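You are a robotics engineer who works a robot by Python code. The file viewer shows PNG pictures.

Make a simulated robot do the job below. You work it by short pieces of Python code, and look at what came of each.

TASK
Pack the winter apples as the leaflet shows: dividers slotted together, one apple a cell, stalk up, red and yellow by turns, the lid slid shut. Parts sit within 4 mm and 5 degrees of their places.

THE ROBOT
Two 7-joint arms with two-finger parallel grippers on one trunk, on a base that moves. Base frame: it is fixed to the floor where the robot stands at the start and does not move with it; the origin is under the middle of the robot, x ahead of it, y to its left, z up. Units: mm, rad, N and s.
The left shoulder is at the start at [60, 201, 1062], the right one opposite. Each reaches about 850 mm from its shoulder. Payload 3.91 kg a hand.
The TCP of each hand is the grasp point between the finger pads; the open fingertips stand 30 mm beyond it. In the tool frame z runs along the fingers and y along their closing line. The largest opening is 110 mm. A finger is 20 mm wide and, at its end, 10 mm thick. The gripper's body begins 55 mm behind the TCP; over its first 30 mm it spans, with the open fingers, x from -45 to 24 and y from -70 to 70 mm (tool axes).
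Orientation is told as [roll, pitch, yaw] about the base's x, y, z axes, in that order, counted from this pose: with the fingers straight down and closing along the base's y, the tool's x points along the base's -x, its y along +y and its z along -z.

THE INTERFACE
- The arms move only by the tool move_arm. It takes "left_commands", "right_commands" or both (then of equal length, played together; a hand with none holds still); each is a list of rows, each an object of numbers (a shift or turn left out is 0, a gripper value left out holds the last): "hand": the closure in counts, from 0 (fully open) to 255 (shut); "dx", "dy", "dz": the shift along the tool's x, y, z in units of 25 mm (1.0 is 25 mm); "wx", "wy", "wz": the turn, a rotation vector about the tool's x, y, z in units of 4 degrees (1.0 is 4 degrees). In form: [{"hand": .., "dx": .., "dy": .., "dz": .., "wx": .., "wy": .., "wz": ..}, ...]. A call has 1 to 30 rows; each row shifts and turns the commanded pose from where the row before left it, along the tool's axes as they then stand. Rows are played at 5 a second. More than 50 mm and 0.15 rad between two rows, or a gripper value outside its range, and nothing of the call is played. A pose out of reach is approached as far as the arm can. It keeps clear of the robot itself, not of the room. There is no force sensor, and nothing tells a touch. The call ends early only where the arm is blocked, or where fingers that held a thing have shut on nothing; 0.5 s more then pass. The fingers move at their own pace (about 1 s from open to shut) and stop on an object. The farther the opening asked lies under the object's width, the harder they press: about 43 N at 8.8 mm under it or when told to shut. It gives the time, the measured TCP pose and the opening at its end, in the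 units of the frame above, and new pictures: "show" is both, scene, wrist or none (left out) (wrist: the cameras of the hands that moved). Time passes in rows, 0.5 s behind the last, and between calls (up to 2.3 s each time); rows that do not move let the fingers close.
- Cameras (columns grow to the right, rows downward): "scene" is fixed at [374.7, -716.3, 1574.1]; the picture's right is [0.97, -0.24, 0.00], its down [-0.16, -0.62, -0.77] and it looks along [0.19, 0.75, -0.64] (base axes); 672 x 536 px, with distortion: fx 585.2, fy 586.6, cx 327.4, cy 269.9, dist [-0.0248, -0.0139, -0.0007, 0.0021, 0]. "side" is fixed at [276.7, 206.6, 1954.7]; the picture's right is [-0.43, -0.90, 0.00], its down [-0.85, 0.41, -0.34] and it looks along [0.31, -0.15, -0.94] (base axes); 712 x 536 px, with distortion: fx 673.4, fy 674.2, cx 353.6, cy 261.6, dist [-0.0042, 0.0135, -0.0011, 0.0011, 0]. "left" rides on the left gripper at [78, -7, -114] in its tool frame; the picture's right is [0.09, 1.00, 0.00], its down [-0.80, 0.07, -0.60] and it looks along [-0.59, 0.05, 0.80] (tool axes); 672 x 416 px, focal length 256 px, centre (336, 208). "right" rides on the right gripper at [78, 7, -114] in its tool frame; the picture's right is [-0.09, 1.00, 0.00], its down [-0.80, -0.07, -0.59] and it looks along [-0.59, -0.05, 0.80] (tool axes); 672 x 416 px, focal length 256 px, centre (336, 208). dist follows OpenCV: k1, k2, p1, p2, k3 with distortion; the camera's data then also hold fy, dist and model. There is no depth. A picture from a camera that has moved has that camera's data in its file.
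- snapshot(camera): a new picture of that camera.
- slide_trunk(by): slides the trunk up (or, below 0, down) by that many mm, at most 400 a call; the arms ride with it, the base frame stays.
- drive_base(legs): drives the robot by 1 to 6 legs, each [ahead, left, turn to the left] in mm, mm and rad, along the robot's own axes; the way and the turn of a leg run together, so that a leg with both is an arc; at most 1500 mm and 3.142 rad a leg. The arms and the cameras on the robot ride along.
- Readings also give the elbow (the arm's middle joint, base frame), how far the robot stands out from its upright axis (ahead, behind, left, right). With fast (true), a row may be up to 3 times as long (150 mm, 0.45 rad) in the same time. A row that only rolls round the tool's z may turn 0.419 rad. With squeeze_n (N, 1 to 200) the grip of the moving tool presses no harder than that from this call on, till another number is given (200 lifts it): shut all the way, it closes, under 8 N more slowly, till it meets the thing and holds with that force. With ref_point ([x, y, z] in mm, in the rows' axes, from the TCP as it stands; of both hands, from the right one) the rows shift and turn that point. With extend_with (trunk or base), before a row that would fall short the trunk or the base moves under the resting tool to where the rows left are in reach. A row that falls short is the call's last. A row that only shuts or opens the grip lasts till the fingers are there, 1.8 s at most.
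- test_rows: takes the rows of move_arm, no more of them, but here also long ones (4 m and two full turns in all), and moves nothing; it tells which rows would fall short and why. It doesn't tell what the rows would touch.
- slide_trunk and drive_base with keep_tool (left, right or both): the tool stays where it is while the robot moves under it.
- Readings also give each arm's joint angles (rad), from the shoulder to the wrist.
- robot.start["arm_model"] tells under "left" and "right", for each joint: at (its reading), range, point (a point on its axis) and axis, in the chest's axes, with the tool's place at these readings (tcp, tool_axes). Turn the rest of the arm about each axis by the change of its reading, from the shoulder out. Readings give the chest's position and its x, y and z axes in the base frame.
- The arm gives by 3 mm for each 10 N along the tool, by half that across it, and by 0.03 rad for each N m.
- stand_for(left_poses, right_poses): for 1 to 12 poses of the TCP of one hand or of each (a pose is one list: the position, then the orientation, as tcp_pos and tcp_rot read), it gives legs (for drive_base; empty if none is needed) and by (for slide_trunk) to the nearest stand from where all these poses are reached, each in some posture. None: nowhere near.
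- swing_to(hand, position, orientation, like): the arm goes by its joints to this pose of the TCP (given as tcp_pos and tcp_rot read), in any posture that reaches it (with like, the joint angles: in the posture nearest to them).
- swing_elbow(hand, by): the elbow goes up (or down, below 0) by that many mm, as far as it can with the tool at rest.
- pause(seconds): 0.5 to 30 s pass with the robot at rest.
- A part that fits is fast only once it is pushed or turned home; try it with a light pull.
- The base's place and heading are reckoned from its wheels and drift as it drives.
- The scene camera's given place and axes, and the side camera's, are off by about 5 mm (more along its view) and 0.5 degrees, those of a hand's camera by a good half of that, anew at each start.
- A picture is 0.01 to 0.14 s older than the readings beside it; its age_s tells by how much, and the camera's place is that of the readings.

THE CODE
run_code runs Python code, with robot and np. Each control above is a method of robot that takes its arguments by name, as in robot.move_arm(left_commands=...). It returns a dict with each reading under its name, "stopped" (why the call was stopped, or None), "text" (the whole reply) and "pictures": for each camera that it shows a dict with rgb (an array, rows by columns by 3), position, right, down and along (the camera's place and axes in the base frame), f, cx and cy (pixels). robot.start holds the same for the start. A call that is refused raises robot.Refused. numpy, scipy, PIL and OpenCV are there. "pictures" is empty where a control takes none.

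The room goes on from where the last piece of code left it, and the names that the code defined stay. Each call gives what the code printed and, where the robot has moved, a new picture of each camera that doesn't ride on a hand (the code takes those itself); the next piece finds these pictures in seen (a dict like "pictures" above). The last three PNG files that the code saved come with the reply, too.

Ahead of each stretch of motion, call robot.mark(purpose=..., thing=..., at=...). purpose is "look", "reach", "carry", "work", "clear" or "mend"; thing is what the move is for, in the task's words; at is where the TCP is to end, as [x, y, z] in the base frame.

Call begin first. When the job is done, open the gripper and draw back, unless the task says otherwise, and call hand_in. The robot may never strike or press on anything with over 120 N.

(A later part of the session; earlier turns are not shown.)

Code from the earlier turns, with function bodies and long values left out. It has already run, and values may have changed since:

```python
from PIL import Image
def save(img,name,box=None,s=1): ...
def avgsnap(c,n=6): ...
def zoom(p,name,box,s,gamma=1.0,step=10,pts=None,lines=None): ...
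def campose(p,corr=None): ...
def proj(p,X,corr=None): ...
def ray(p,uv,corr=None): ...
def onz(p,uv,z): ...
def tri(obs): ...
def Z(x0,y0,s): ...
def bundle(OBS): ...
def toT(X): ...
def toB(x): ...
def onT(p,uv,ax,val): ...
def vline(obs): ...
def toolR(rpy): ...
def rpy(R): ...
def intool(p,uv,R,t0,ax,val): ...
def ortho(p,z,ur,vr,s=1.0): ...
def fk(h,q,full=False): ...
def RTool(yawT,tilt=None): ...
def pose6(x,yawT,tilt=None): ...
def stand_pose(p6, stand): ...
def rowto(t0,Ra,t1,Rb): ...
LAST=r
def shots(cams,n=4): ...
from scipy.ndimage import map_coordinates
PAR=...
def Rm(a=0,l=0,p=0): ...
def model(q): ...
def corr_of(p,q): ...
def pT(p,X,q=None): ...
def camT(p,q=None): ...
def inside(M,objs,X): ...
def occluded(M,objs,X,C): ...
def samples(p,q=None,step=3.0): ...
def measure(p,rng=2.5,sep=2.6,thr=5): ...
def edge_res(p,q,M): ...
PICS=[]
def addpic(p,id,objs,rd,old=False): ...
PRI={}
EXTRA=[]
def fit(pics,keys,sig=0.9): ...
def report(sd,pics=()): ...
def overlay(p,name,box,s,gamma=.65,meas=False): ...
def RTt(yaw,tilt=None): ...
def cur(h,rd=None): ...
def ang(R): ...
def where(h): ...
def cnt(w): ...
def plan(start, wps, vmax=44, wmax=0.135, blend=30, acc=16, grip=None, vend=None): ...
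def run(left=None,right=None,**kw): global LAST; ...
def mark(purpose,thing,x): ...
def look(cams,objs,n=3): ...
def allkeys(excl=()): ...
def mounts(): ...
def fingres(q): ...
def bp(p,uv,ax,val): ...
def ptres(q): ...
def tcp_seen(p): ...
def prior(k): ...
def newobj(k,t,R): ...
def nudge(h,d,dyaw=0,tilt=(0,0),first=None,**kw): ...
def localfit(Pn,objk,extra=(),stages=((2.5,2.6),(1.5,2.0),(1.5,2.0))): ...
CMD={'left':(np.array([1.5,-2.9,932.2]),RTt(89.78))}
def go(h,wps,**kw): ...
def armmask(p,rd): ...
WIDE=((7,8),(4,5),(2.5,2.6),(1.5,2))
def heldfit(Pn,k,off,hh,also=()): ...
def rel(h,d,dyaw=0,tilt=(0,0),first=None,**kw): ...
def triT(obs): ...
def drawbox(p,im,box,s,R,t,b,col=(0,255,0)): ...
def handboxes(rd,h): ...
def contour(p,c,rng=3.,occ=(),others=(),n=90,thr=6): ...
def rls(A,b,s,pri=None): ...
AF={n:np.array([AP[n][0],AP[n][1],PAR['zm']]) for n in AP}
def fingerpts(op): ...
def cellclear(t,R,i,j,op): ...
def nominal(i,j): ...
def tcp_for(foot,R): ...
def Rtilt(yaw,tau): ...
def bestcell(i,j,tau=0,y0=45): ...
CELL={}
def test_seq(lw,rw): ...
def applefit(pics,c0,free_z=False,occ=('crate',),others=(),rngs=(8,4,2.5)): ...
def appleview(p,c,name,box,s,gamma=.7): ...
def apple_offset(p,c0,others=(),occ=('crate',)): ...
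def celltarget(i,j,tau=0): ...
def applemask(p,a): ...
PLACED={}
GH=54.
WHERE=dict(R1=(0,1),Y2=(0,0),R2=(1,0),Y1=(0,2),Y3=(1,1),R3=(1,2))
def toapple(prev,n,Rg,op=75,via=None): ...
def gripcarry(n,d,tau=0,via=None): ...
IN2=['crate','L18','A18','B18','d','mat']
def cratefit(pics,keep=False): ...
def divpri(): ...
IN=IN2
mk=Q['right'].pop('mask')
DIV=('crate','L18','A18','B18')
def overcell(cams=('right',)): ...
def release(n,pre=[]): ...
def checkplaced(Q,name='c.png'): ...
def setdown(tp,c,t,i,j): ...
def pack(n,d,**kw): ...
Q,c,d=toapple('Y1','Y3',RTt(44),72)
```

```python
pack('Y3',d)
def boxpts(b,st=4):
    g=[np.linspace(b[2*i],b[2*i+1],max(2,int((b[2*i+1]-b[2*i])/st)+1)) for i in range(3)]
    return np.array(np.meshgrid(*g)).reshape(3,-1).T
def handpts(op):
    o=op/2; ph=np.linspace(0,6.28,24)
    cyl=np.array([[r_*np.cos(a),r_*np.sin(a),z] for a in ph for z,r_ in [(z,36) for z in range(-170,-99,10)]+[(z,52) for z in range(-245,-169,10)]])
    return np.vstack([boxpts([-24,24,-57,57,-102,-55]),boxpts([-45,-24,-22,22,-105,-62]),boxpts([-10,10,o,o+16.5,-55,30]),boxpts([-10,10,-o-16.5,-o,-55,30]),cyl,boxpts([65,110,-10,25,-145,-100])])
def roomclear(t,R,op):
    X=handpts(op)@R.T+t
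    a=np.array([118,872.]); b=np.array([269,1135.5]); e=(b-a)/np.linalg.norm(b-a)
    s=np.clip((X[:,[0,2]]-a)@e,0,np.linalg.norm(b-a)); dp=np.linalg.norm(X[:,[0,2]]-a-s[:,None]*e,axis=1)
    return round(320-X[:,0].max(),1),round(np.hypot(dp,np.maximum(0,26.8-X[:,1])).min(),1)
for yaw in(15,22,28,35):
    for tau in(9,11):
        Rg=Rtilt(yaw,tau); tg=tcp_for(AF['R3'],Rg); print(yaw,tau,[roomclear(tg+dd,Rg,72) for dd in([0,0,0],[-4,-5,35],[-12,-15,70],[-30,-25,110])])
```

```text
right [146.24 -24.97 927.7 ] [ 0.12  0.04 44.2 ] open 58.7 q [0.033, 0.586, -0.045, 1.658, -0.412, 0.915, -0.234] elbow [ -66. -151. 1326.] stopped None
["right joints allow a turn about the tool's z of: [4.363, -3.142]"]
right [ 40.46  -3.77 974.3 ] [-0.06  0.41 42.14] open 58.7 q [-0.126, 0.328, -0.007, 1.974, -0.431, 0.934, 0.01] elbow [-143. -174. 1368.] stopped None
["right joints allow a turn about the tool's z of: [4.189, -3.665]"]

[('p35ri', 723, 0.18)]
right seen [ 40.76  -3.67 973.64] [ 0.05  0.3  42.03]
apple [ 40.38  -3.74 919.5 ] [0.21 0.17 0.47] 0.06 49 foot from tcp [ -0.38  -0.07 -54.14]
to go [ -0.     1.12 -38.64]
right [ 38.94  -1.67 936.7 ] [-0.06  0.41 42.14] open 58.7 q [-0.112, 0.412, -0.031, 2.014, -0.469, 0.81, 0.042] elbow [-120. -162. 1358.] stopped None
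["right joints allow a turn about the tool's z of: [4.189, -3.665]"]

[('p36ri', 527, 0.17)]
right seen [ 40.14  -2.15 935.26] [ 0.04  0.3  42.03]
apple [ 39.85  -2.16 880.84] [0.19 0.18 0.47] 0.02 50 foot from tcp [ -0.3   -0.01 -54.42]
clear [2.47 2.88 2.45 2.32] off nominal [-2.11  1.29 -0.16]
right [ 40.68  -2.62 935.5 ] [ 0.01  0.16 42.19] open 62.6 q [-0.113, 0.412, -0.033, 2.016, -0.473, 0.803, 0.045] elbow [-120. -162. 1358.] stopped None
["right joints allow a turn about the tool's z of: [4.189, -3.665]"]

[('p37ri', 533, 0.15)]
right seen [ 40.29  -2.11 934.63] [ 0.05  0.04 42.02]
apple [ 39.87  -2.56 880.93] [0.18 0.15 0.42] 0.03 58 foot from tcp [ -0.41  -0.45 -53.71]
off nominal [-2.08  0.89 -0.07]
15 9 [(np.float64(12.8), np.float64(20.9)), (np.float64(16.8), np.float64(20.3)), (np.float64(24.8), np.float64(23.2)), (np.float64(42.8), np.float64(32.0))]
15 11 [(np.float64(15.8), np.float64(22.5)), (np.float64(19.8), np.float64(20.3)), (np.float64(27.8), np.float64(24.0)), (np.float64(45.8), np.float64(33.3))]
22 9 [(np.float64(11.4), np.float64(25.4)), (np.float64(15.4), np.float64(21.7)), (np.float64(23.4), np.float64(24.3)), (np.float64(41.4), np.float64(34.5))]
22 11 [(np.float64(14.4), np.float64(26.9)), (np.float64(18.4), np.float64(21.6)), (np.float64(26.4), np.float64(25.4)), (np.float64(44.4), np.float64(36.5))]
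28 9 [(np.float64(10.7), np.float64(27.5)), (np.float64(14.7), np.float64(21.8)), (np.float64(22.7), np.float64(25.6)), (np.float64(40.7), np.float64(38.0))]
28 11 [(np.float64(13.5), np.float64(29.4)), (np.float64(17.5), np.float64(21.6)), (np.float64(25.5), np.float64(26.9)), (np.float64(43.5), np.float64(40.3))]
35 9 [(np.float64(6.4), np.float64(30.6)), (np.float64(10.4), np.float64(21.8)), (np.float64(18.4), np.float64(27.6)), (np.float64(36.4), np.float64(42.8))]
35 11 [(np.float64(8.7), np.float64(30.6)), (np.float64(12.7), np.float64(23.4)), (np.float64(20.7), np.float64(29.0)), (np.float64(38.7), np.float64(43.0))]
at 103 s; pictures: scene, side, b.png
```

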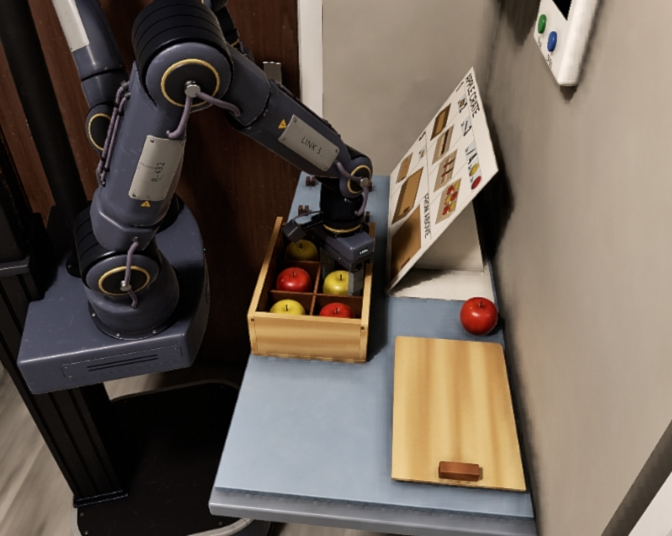

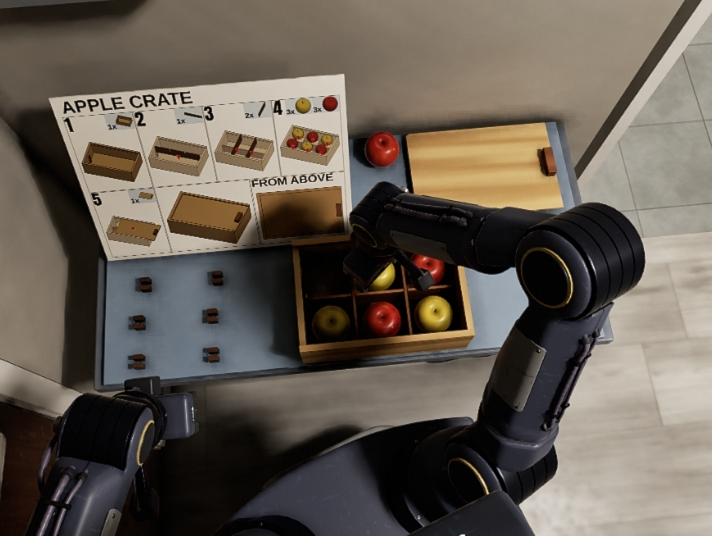

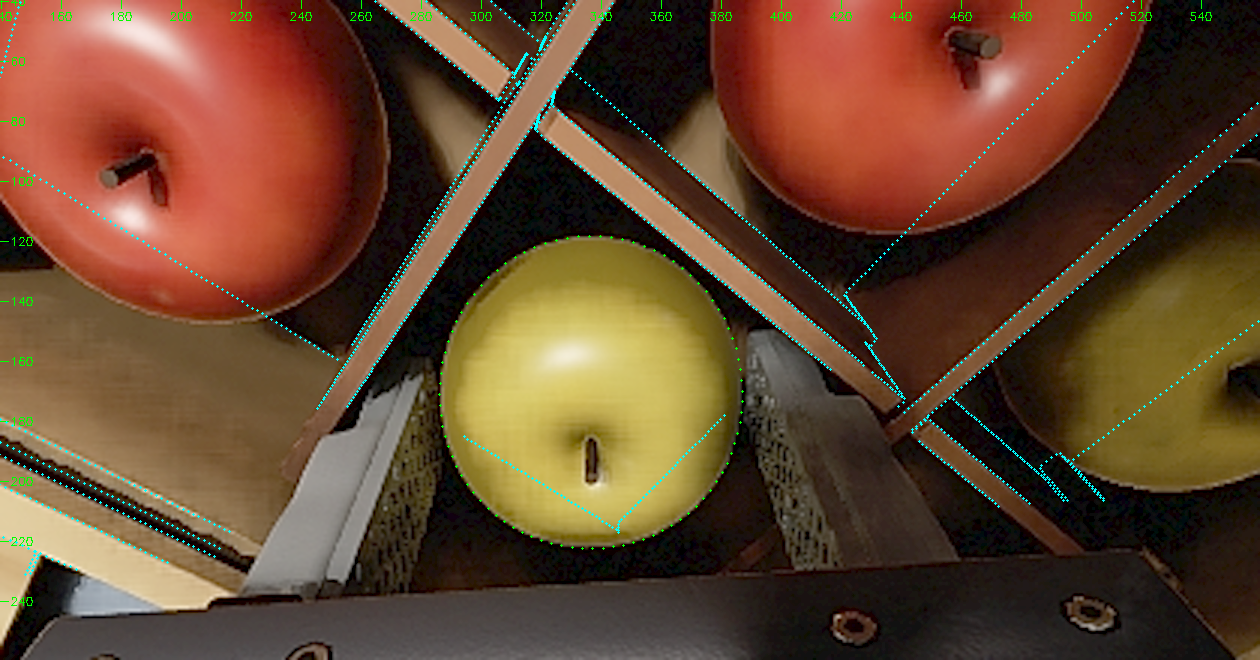

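```python
Rg=Rtilt(18,10); tg=tcp_for(AF['R3'],Rg); up=tg-Rg[:,2]*105
t0,R0_=CMD['right']
rows,ps=plan(CMD['right'],[(np.r_[t0[:2],1040],R0_),(up,Rg),(tg,Rg)],blend=38,acc=7,vend=10)
cl=np.array([roomclear(*p,72) for p in ps]); print(cl.min(0),robot.test_rows(right_commands=rows)['text'])
assert cl.min()>11
Q,c,d=toapple('Y3','R3',Rg,72,via=[(up,Rg)])
appleview(Q['right'],c,'a.png',(0,0,672,260),2.2); checkplaced(Q)
```

```text
[13.6 12.3] every row is in reach
right [267.33 -38.28 928.1 ] [ 3.02 -9.39 18.26] open 71.8 q [0.087, 0.759, -0.113, 1.293, -0.314, 0.878, 0.021] elbow [ -25. -139. 1287.] stopped None
["right joints allow a turn about the tool's z of: [3.665, -3.316]"]
apple [271.06 -37.45 872.55] [0.27 0.13 0.35] 0.27 80 foot from tcp [  4.19   1.71 -54.52]
to go [ 0.34  0.55 -0.87] tool [-0.33  0.42  0.94]
['p38sc', 'p38si'] {'cu': 0.4, 'cv': -3.44, 'ca': -0.01}
R1 [-41.08  -2.23 881.  ] off [0.02 1.21 0.  ] [0.29 0.29 0.  ] 89
Y2 [-39.56 -85.39 881.  ] off [ 1.54  1.24 -0.  ] [0.26 0.27 0.  ] 101
R2 [ 40.61 -84.61 881.  ] off [-1.29  2.03 -0.  ] [0.29 0.29 0.  ] 92
Y1 [-39.71  79.32 881.  ] off [ 1.39 -0.44 -0.  ] [0.27 0.28 0.  ] 101
Y3 [ 40.04  -2.72 881.  ] off [-1.87  0.72 -0.  ] [0.26 0.29 0.  ] 107
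at 106 s; pictures: scene, side, a.png, c.png
```

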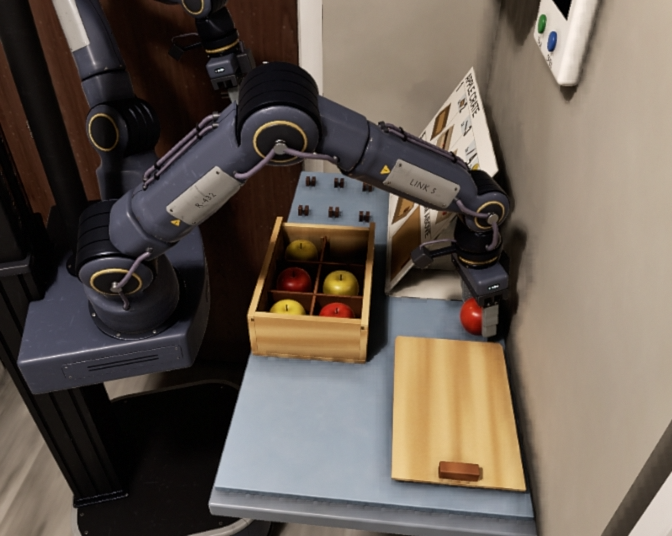

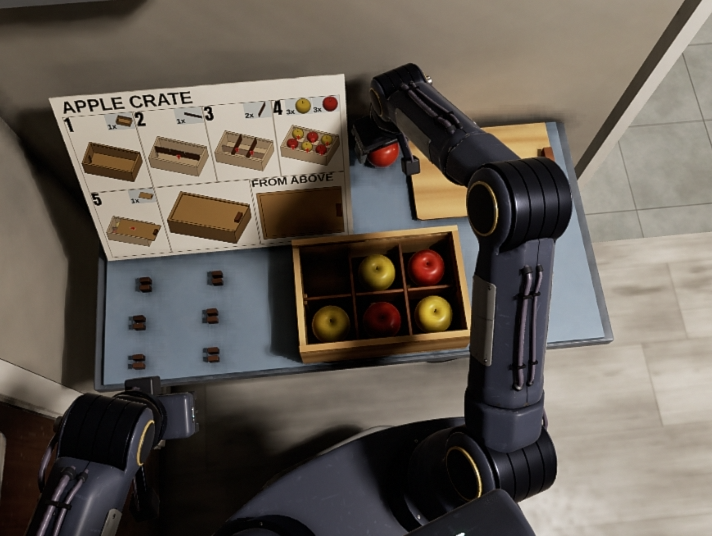

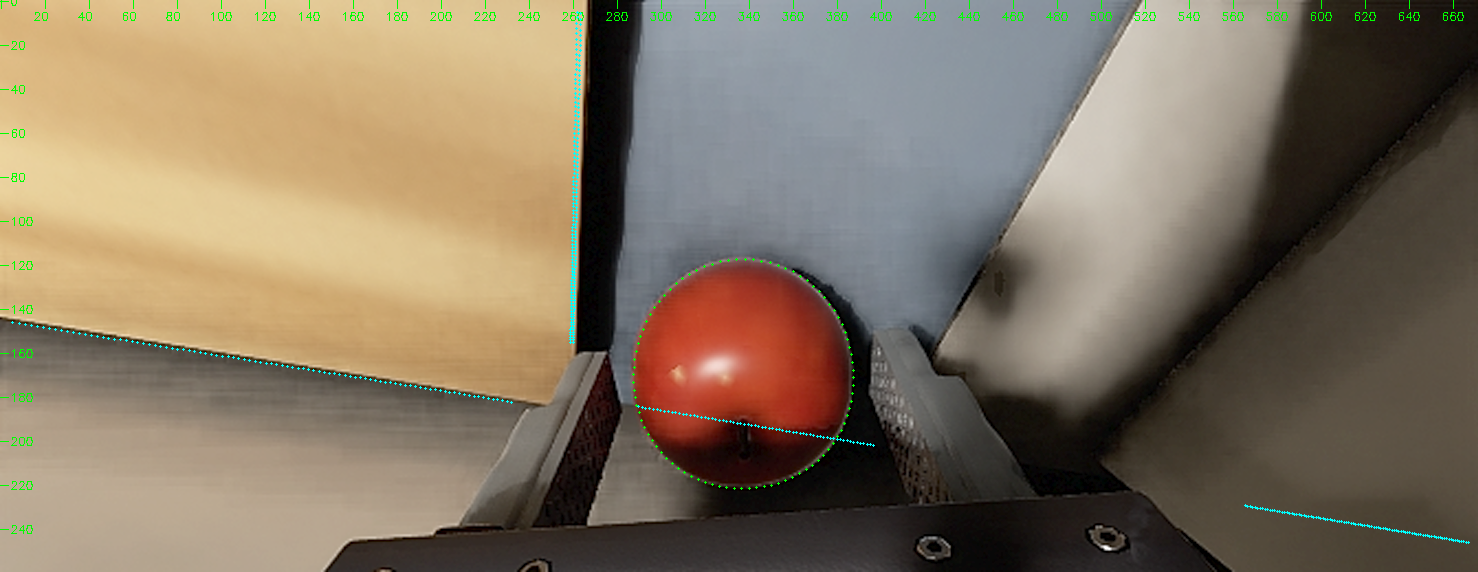

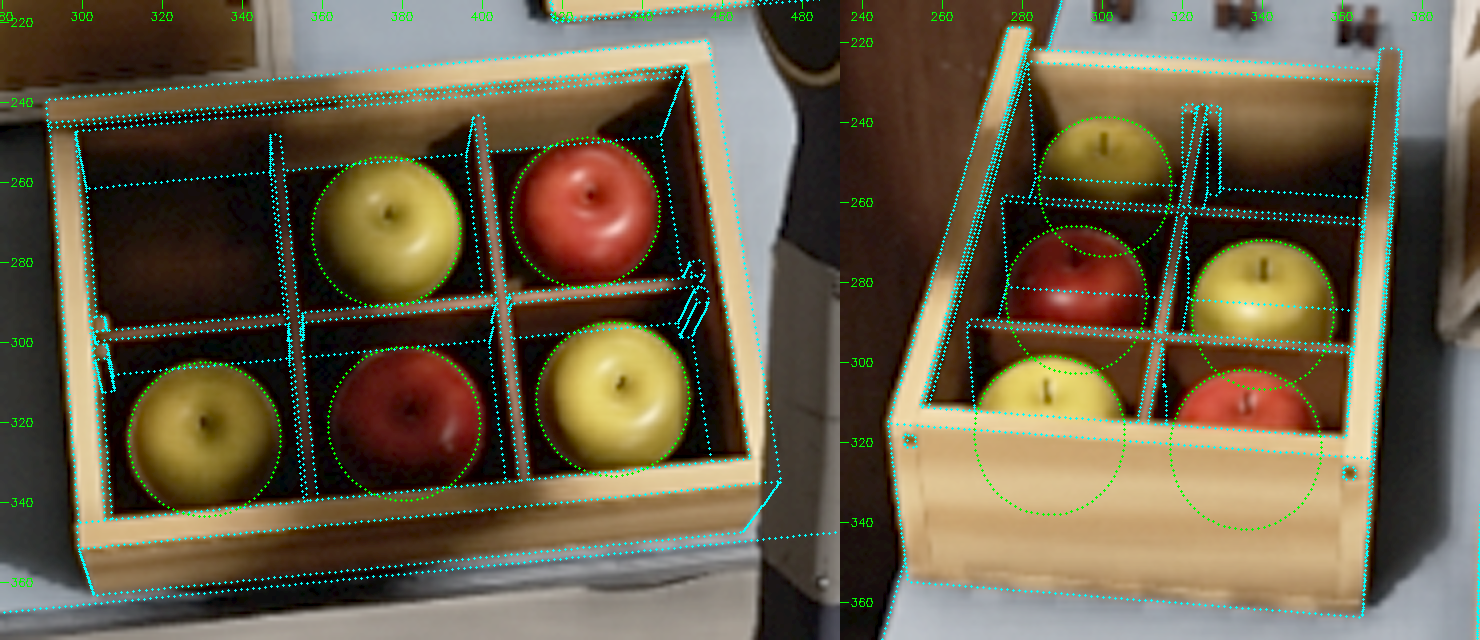

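```python
CELL[1,2]=(45,.4,1.0,None)
tp,Rp=celltarget(1,2,10); print(cellclear(tp+[0,0,.9],Rp,1,2,62.3))
t0,Rg=CMD['right']; via=[(t0-Rg[:,2]*115+[0,-6,0],Rg),(np.array([135,-45,1045.]),Rtilt(32,10))]
rows,ps=plan(CMD['right'],via+[(np.r_[tp[:2],1045],Rp),(tp+[0,0,40],Rp)],blend=35,vend=9)
cl=np.array([roomclear(*p,60) for p in ps]); print(cl.min(0),robot.test_rows(right_commands=rows)['text'])
assert cl.min()>12
Q,c,t,R,tp=gripcarry('R3',d*[1,1,0],tau=10,via=via)
appleview(Q['right'],c,'a.png',(60,0,640,260),2.5,.55)
Q,c,t,R=setdown(tp,c,t,1,2)
appleview(Q['right'],c,'b.png',(60,0,640,260),2.5,.55);
```

```text
[1.53 1.97 1.03 1.64]
[13.6 17.1] every row is in reach
right [267.13 -38.03 928.  ] [ 2.94 -9.29 18.3 ] open 58.7 q [0.087, 0.761, -0.113, 1.292, -0.314, 0.883, 0.021] elbow [ -25. -138. 1286.] stopped None
["right joints allow a turn about the tool's z of: [3.665, -3.316]"]
right [ 40.01  78.35 974.9 ] [ 6.95 -6.92 45.65] open 58.7 q [-0.26, 0.396, 0.035, 1.979, -0.483, 0.749, 0.18] elbow [-131. -148. 1364.] stopped None
["right joints allow a turn about the tool's z of: [4.189, -3.665]"]

[('p39ri', 668, 0.23)]
right seen [ 39.31  78.32 973.4 ] [ 7.12 -7.11 45.61]
apple [ 43.39  81.57 918.03] [0.29 0.22 0.44] 0.31 56 foot from tcp [  4.09   3.24 -55.37]
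to go [  0.17  -0.39 -38.75]
right [ 38.02  78.26 937.3 ] [ 6.87 -7.01 45.64] open 58.7 q [-0.255, 0.476, -0.003, 2.019, -0.536, 0.627, 0.222] elbow [-115. -131. 1360.] stopped None
["right joints allow a turn about the tool's z of: [4.189, -3.665]"]

[('p40ri', 574, 0.26)]
right seen [ 38.67  78.09 935.59] [ 7.08 -7.07 45.61]
apple [ 41.14  80.83 882.09] [0.33 0.25 0.44] 0.18 37 foot from tcp [  2.47   2.74 -53.49]
clear [0.65 2.71 1.24 1.56] off nominal [-0.77  1.07  1.09]
at 113 s; pictures: scene, side, a.png, b.png
```

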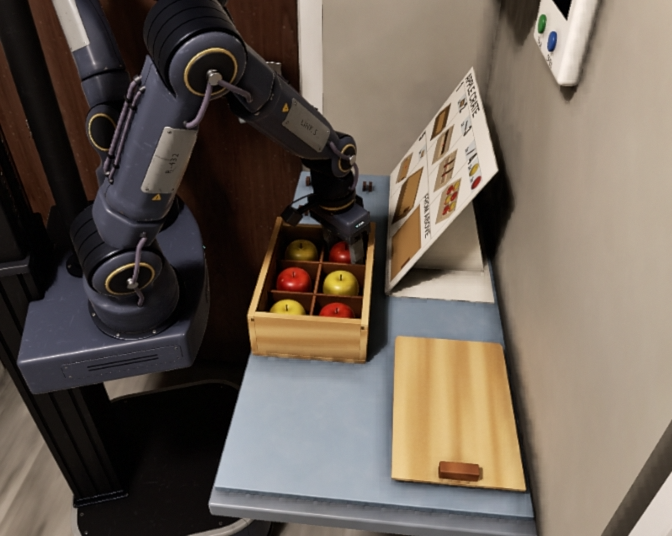

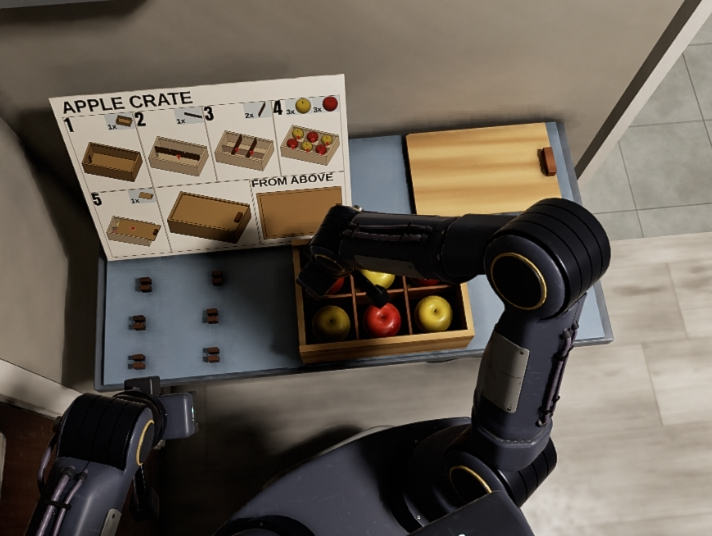

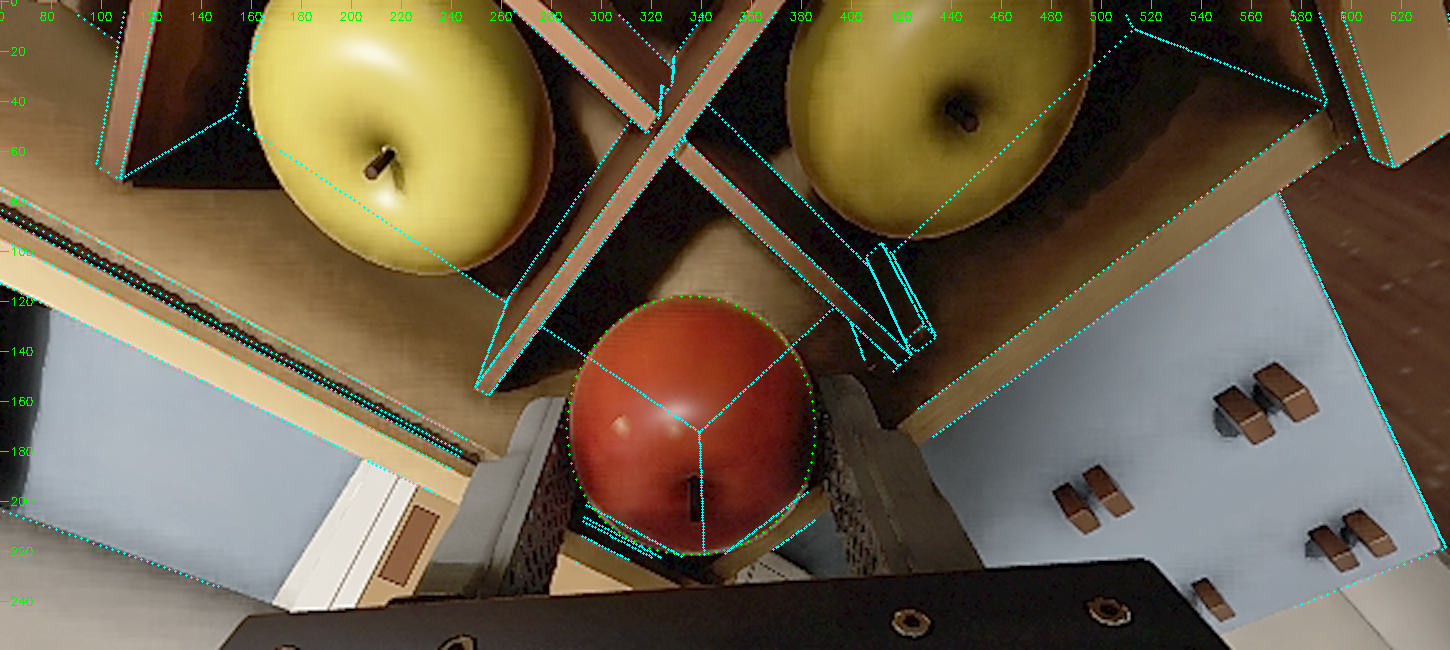

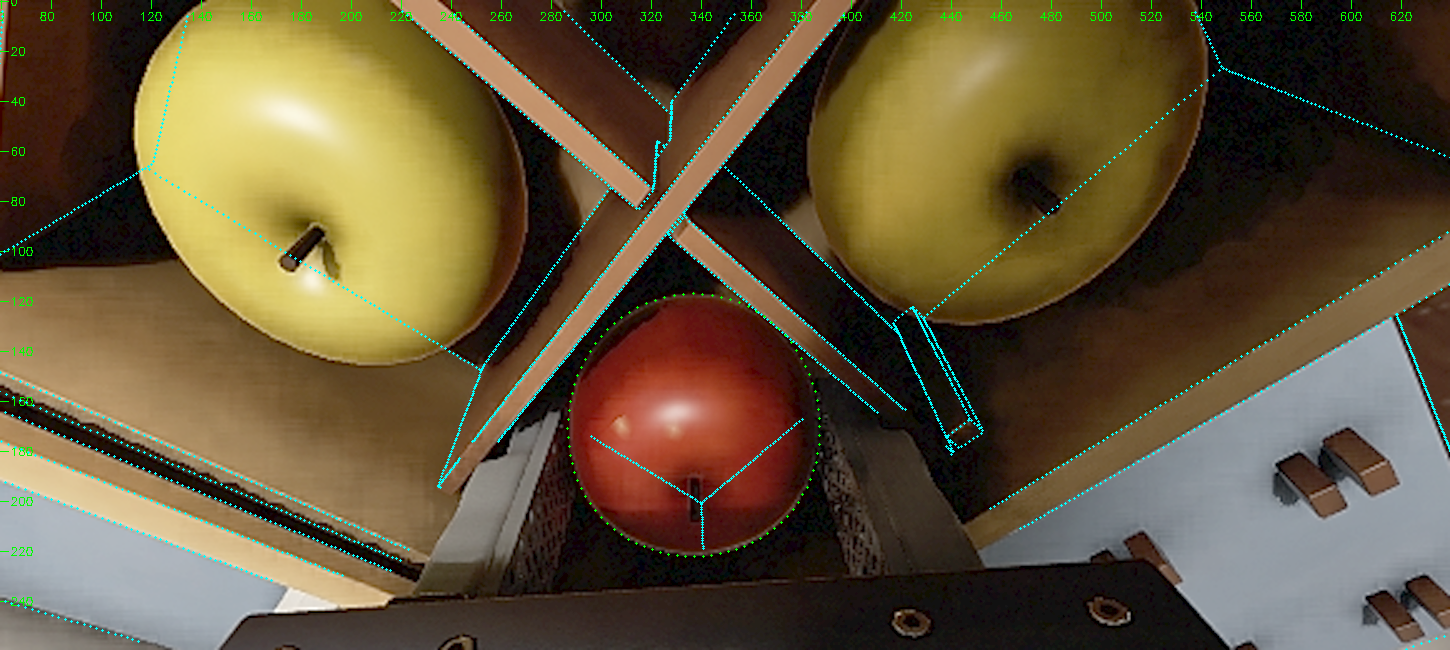

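```python
Q,c=release('R3'); assert LAST['right_opening']>61
t0,R0_=CMD['right']; th=np.array([220.6,-329.4,950.])
rows,ps=plan(CMD['right'],[(np.r_[t0[:2],1040],R0_),(np.r_[th[:2],1030],RTt(-.1)),(th,RTt(-.1))],blend=38,acc=7,vend=10)
cl=np.array([roomclear(*p,62) for p in ps]); print(cl.min(0)); assert cl.min()>20
CMD['right']=ps[-1]; k=next(i for i in range(len(rows)) if ps[i][0][2]>1020); rows[k]['hand']=cnt(32)
mark('reach','lid',[220,-329,922])
run(right=rows)
QL=look(['right','scene','side','left'],IN,3); checkplaced(QL)
QL['right']['skip']=DIV
localfit({'right':QL['right']},[],stages=WIDE)
overlay(QL['right'],'a.png',(220,0,672,260),3.4,.7); zoom(QL['right'],'b.png',(270,80,410,230),8,.7);
```

```text
right [ 38.07  77.85 937.1 ] [ 6.87 -6.84 45.64] open 62.4 q [-0.253, 0.475, -0.002, 2.019, -0.534, 0.628, 0.218] elbow [-115. -131. 1357.] stopped None
["right joints allow a turn about the tool's z of: [4.189, -3.665]"]

[('p41ri', 584, 0.34)]
right seen [ 38.83  77.31 935.99] [ 6.95 -7.04 45.47]
apple [ 41.23  79.88 880.94] [0.32 0.24 0.43] 0.17 38 foot from tcp [  2.4    2.57 -55.05]
off nominal [-0.68  0.12 -0.06]
[47.9 47.9]
right [ 219.87 -328.55  952.  ] [0.06 0.06 0.25] open 32.7 q [0.527, 0.632, -0.25, 1.145, -0.127, 1.152, -0.328] elbow [ -50. -239. 1285.] stopped None
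["right joints allow a turn about the tool's z of: [3.84, -2.967]"]
['p42sc', 'p42si'] {'cu': 0.42, 'cv': -3.37, 'ca': 0.01}
R1 [-40.99  -2.24 881.  ] off [ 0.09  1.13 -0.  ] [0.31 0.32 0.  ] 73
Y2 [-39.35 -85.61 881.  ] off [1.73 0.96 0.  ] [0.27 0.27 0.  ] 94
R2 [ 40.54 -84.81 881.  ] off [-1.38  1.76  0.  ] [0.37 0.31 0.  ] 65
Y1 [-40.06  79.38 881.  ] off [ 1.02 -0.45  0.  ] [0.32 0.27 0.  ] 72
Y3 [ 40.05  -2.5  881.  ] off [-1.87  0.86  0.  ] [0.38 0.31 0.  ] 54
R3 [ 41.16  80.49 881.  ] off [-0.76  0.65  0.  ] [0.4  0.28 0.  ] 68

[('p42ri', 201, 0.22)]
right seen [ 220.23 -329.45  949.89] [-0.01  0.09  0.23]
at 119 s; pictures: scene, side, c.png, a.png, b.png
```

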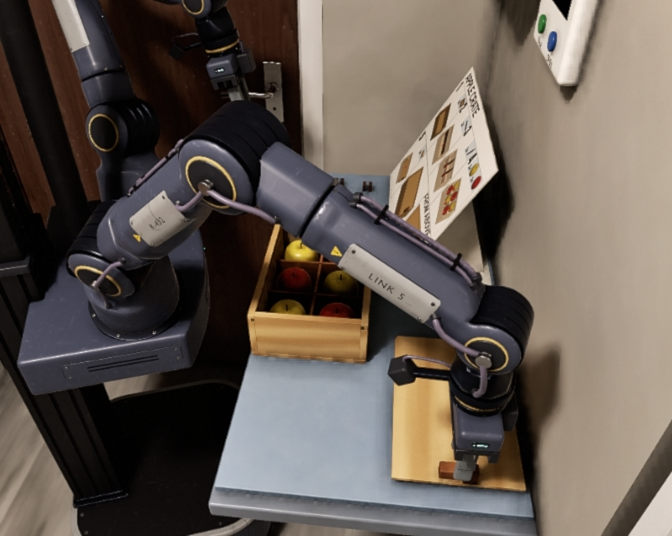

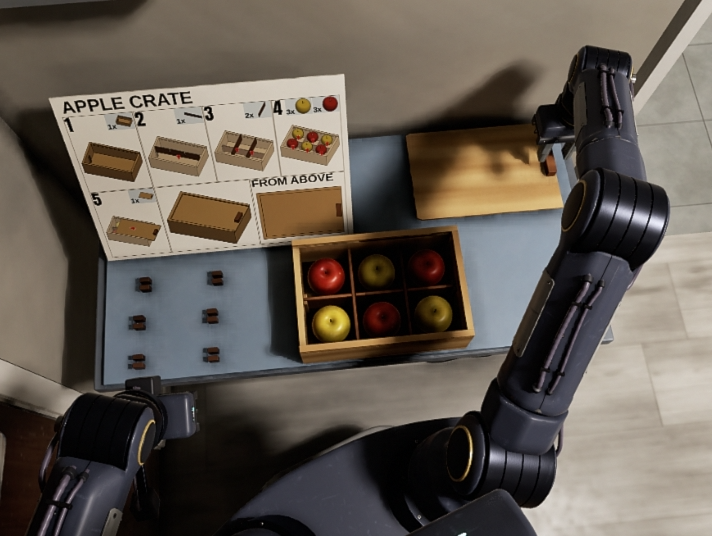

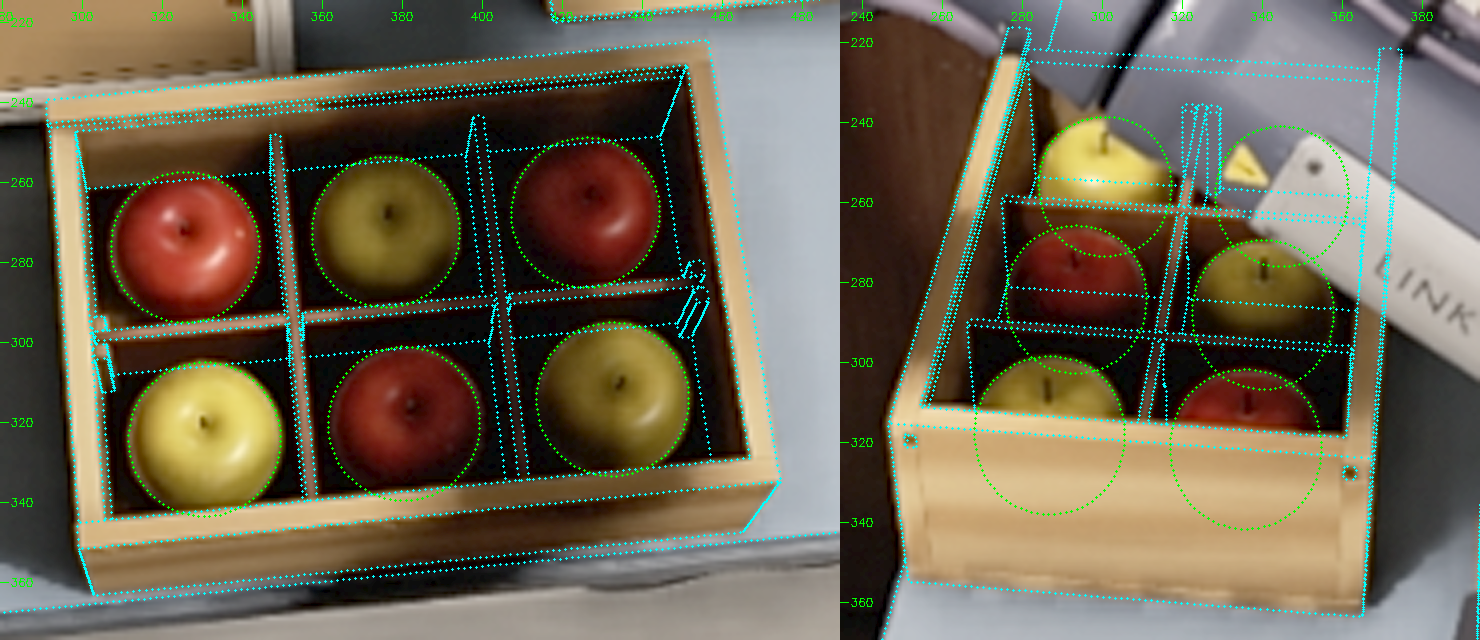

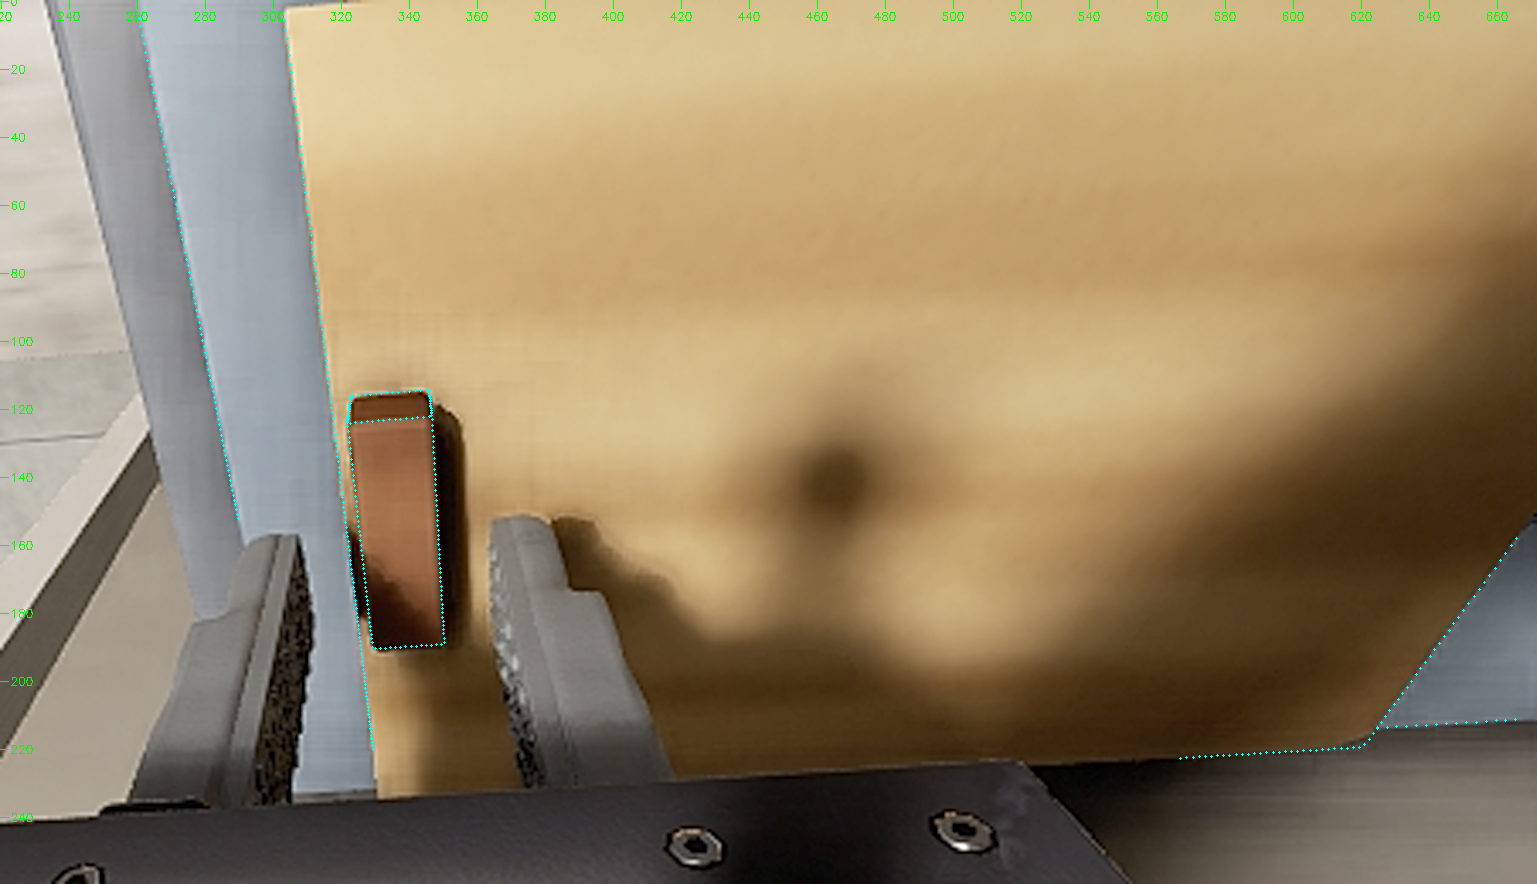

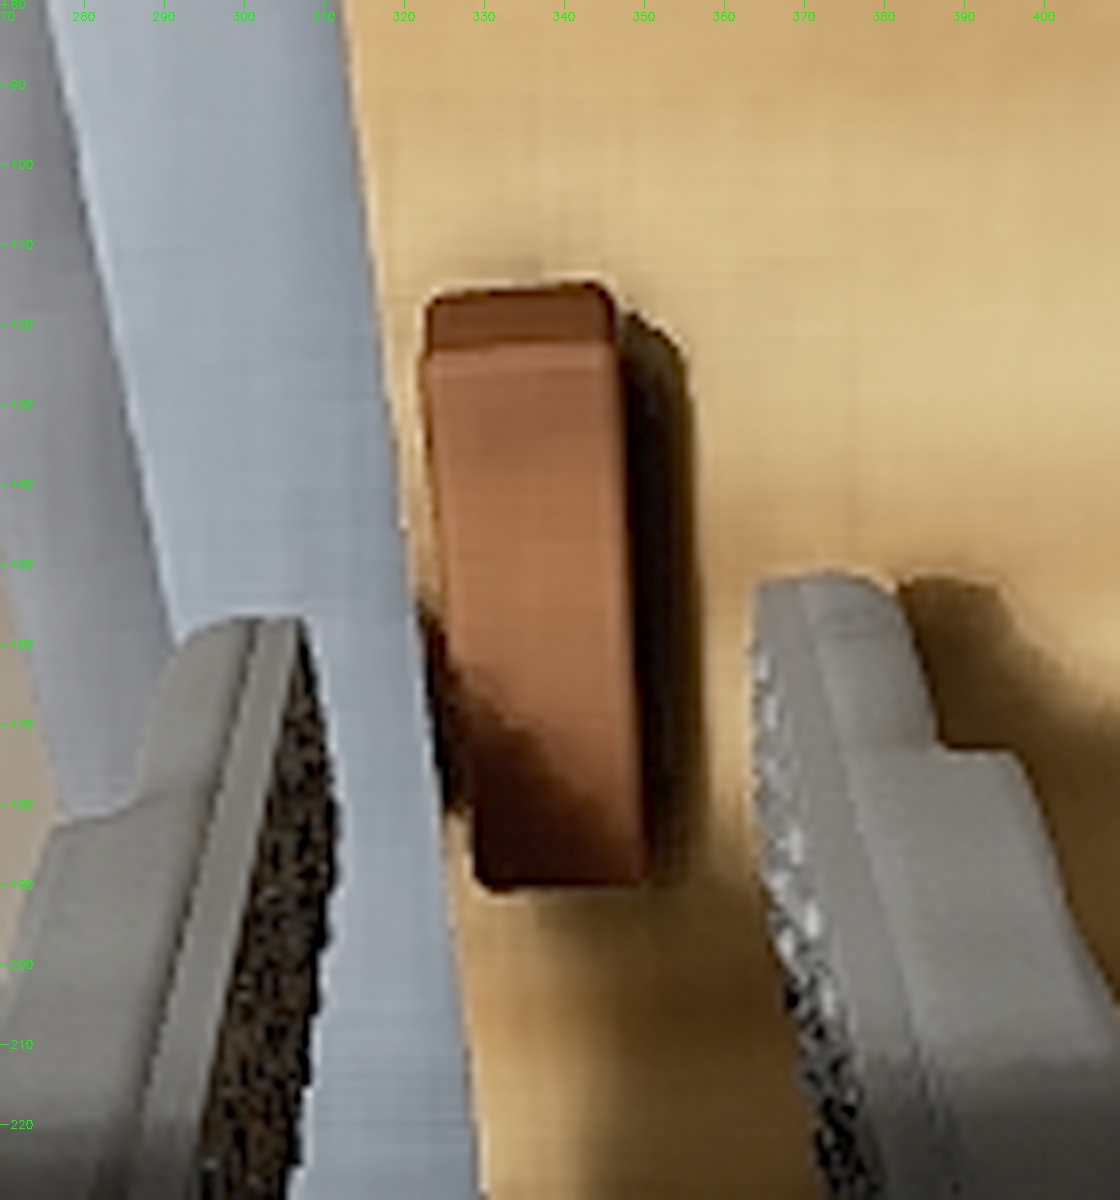

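```python
byid={p['id']:p for p in PICS}
pts=[pT(QL['side'],PLACED[n]+[0,0,z]) for n in PLACED for z in (50,62)]
zoom(QL['side'],'a.png',(300,235,465,350),9,.55,pts=pts)
p=byid['p21ri']; p['skip']=('L9','A13','B17','crate'); 
a=overlay(p,None,(130,150,230,220),8,.7); a2=zoom(p,None,(130,150,230,220),8,.7)
p=byid['p29ri']; b=overlay(p,None,(110,135,210,205),8,.7); b2=zoom(p,None,(110,135,210,205),8,.7)
Image.fromarray(np.vstack([np.hstack([a,a2]),np.hstack([b,b2])])).save('b.png')
for pid,vs in(('p21ri',(-300,-235)),('p29ri',(-230,-170)),('p23ri',(-300,-200)),('p22ri',(-300,-200)),('p9le',(-300,-200))):
    p=byid[pid]; zs=np.arange(-12,6.1,.5); u=PAR['du']-PAR['dw']
    pr=[]
    for z in zs:
        uv=pT(p,[[u,v,PAR['dz']+z] for v in np.linspace(*vs,40)]); pr.append(map_coordinates(p['rgb'][...,0].astype(float),[uv[:,1],uv[:,0]],order=1).mean())
    print(pid,' '.join(f'{z:g}:{x:.0f}' for z,x in zip(zs,pr)))
```

```text
p21ri -12:74 -11.5:72 -11:70 -10.5:67 -10:60 -9.5:49 -9:41 -8.5:39 -8:40 -7.5:41 -7:41 -6.5:40 -6:40 -5.5:40 -5:40 -4.5:41 -4:46 -3.5:61 -3:80 -2.5:90 -2:91 -1.5:89 -1:88 -0.5:85 0:85 0.5:95 1:117 1.5:133 2:135 2.5:133 3:131 3.5:130 4:130 4.5:130 5:129 5.5:129 6:129
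p29ri -12:63 -11.5:56 -11:39 -10.5:16 -10:5 -9.5:3 -9:3 -8.5:4 -8:4 -7.5:4 -7:4 -6.5:4 -6:3 -5.5:6 -5:23 -4.5:63 -4:101 -3.5:115 -3:113 -2.5:112 -2:111 -1.5:108 -1:113 -0.5:147 0:198 0.5:228 1:229 1.5:225 2:224 2.5:225 3:226 3.5:227 4:228 4.5:228 5:229 5.5:230 6:230
p23ri -12:16 -11.5:4 -11:1 -10.5:2 -10:2 -9.5:2 -9:2 -8.5:2 -8:2 -7.5:2 -7:1 -6.5:1 -6:1 -5.5:2 -5:3 -4.5:13 -4:42 -3.5:71 -3:78 -2.5:77 -2:76 -1.5:76 -1:71 -0.5:71 0:92 0.5:127 1:143 1.5:141 2:133 2.5:133 3:134 3.5:134 4:134 4.5:135 5:129 5.5:129 6:129
p22ri -12:69 -11.5:59 -11:37 -10.5:19 -10:9 -9.5:3 -9:2 -8.5:3 -8:3 -7.5:3 -7:3 -6.5:3 -6:3 -5.5:3 -5:3 -4.5:7 -4:22 -3.5:57 -3:95 -2.5:117 -2:118 -1.5:112 -1:110 -0.5:107 0:110 0.5:135 1:178 1.5:203 2:210 2.5:206 3:204 3.5:204 4:204 4.5:198 5:199 5.5:199 6:199
p9le -12:66 -11.5:61 -11:57 -10.5:52 -10:47 -9.5:43 -9:40 -8.5:39 -8:41 -7.5:46 -7:53 -6.5:62 -6:71 -5.5:81 -5:91 -4.5:101 -4:111 -3.5:121 -3:133 -2.5:146 -2:160 -1.5:174 -1:188 -0.5:200 0:208 0.5:214 1:217 1.5:219 2:220 2.5:220 3:219 3.5:219 4:219 4.5:219 5:219 5.5:219 6:219
at 119 s; pictures: a.png, b.png
```

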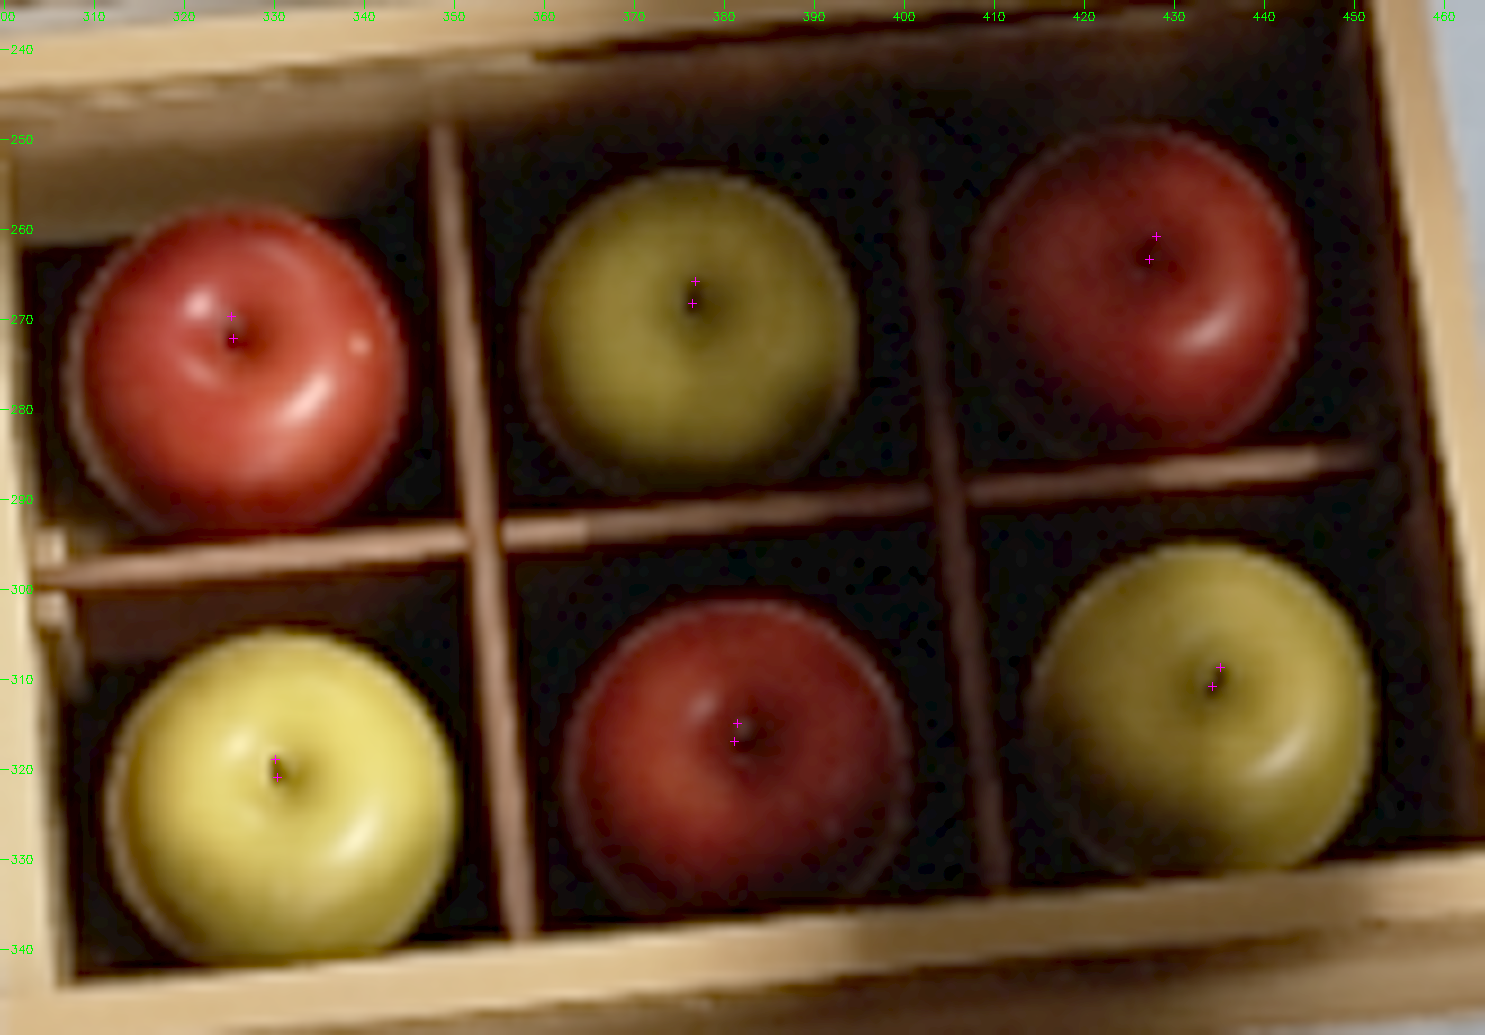

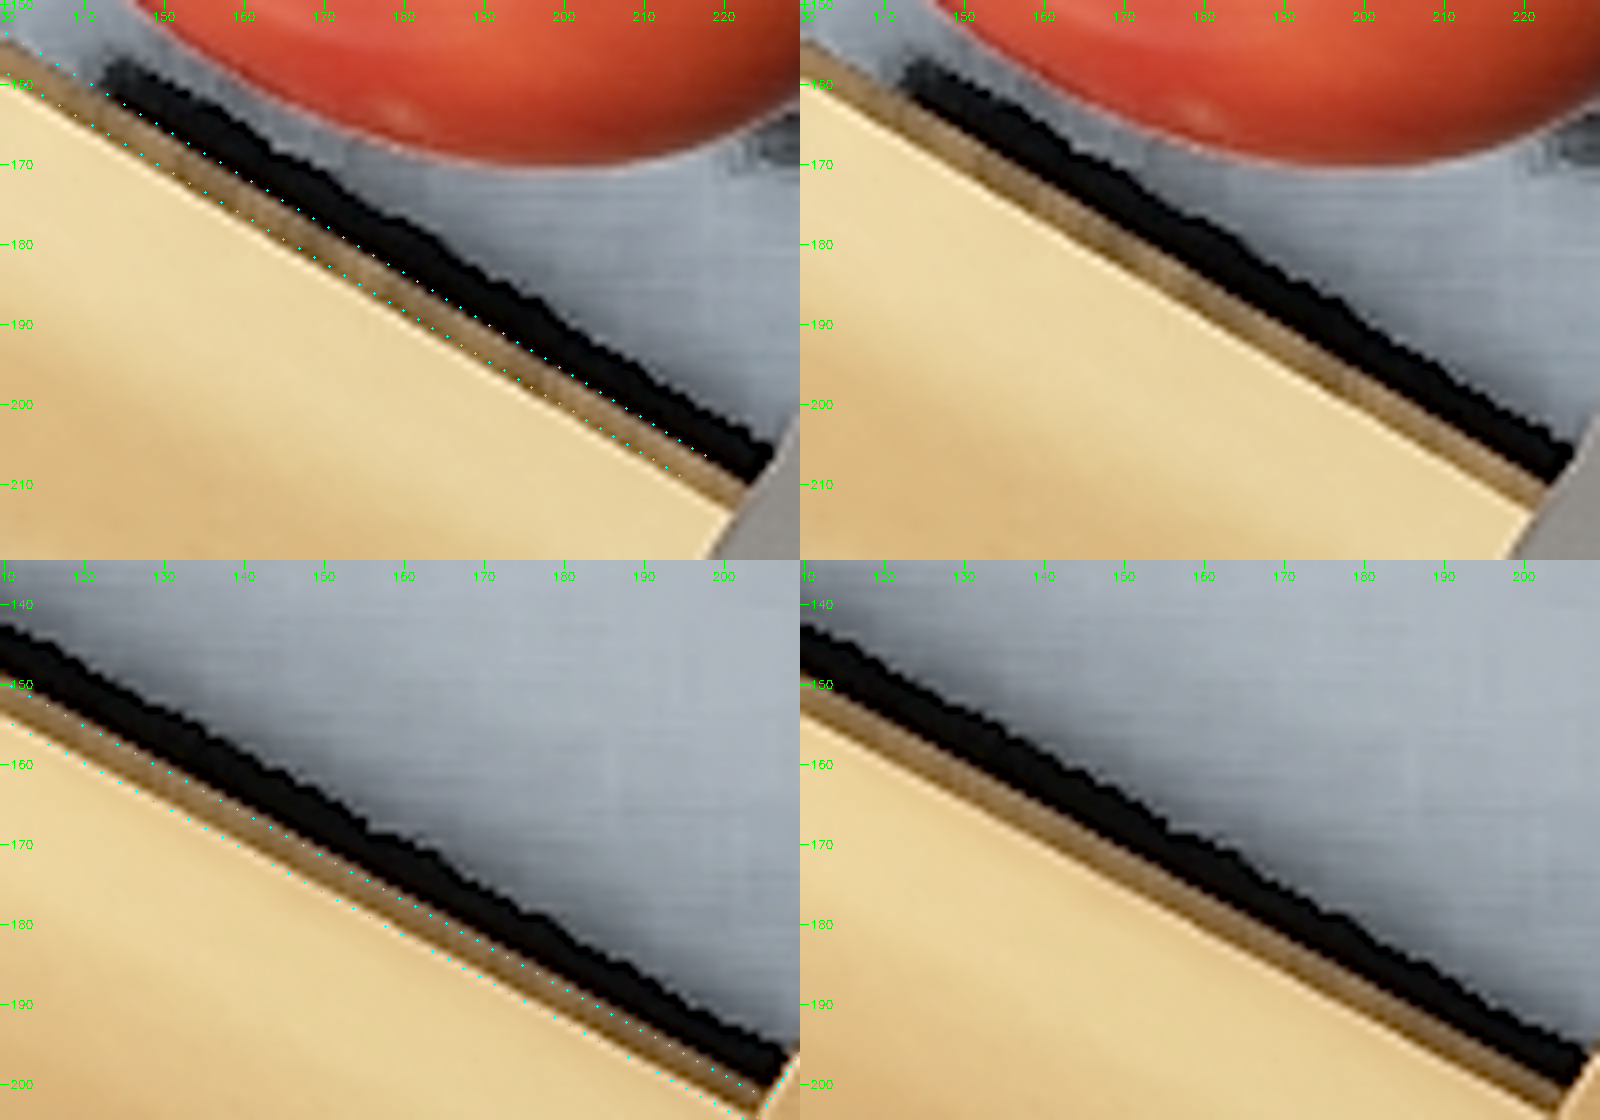

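```python
PAR['dth']=4.4
t,R=tcp_seen(QL['right']); tg=np.array([PAR['du'],PAR['dv']+(PAR['h0']+PAR['h1'])/2,922.0]); d=tg-t; print(d)
run(right=rel('right',d,-.15,first=[d[0],d[1],-6],acc=6,vmax=14,vend=3))
QH=look(['right'],['d','mat'],3); localfit(QH,[],stages=WIDE)
t,R=tcp_seen(QH['right']); d=tg-t; print(d)
overlay(QH['right'],'a.png',(220,0,672,260),3,.7)
assert np.abs(d).max()<1.3
run(right=[dict(hand=255)],squeeze_n=200)
QG=look(['right'],['d','mat'],3); localfit(QG,[],stages=WIDE)
overlay(QG['right'],'b.png',(220,0,672,260),3,.7);
```

```text
[ -0.25   0.29 -27.89]
right [ 219.19 -328.16  921.7 ] [ 0.06  0.23 -0.32] open 32.7 q [0.543, 0.667, -0.25, 1.171, -0.12, 1.089, -0.323] elbow [ -41. -241. 1272.] stopped None
["right joints allow a turn about the tool's z of: [3.84, -2.967]"]

[('p43ri', 195, 0.19)]
right seen [ 219.14 -329.36  923.23] [-0.02  0.06 -0.24]
[ 0.83  0.21 -1.23]
right [ 219.26 -328.35  921.7 ] [ 0.06  0.29 -0.32] open 15.1 q [0.543, 0.668, -0.25, 1.169, -0.12, 1.093, -0.323] elbow [ -46. -241. 1276.] stopped None
["right joints allow a turn about the tool's z of: [3.84, -2.967]"]

[('p44ri', 140, 0.37)]
right seen [ 219.23 -329.39  923.33] [-0.01  0.13 -0.28]
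at 121 s; pictures: scene, side, a.png, b.png
```

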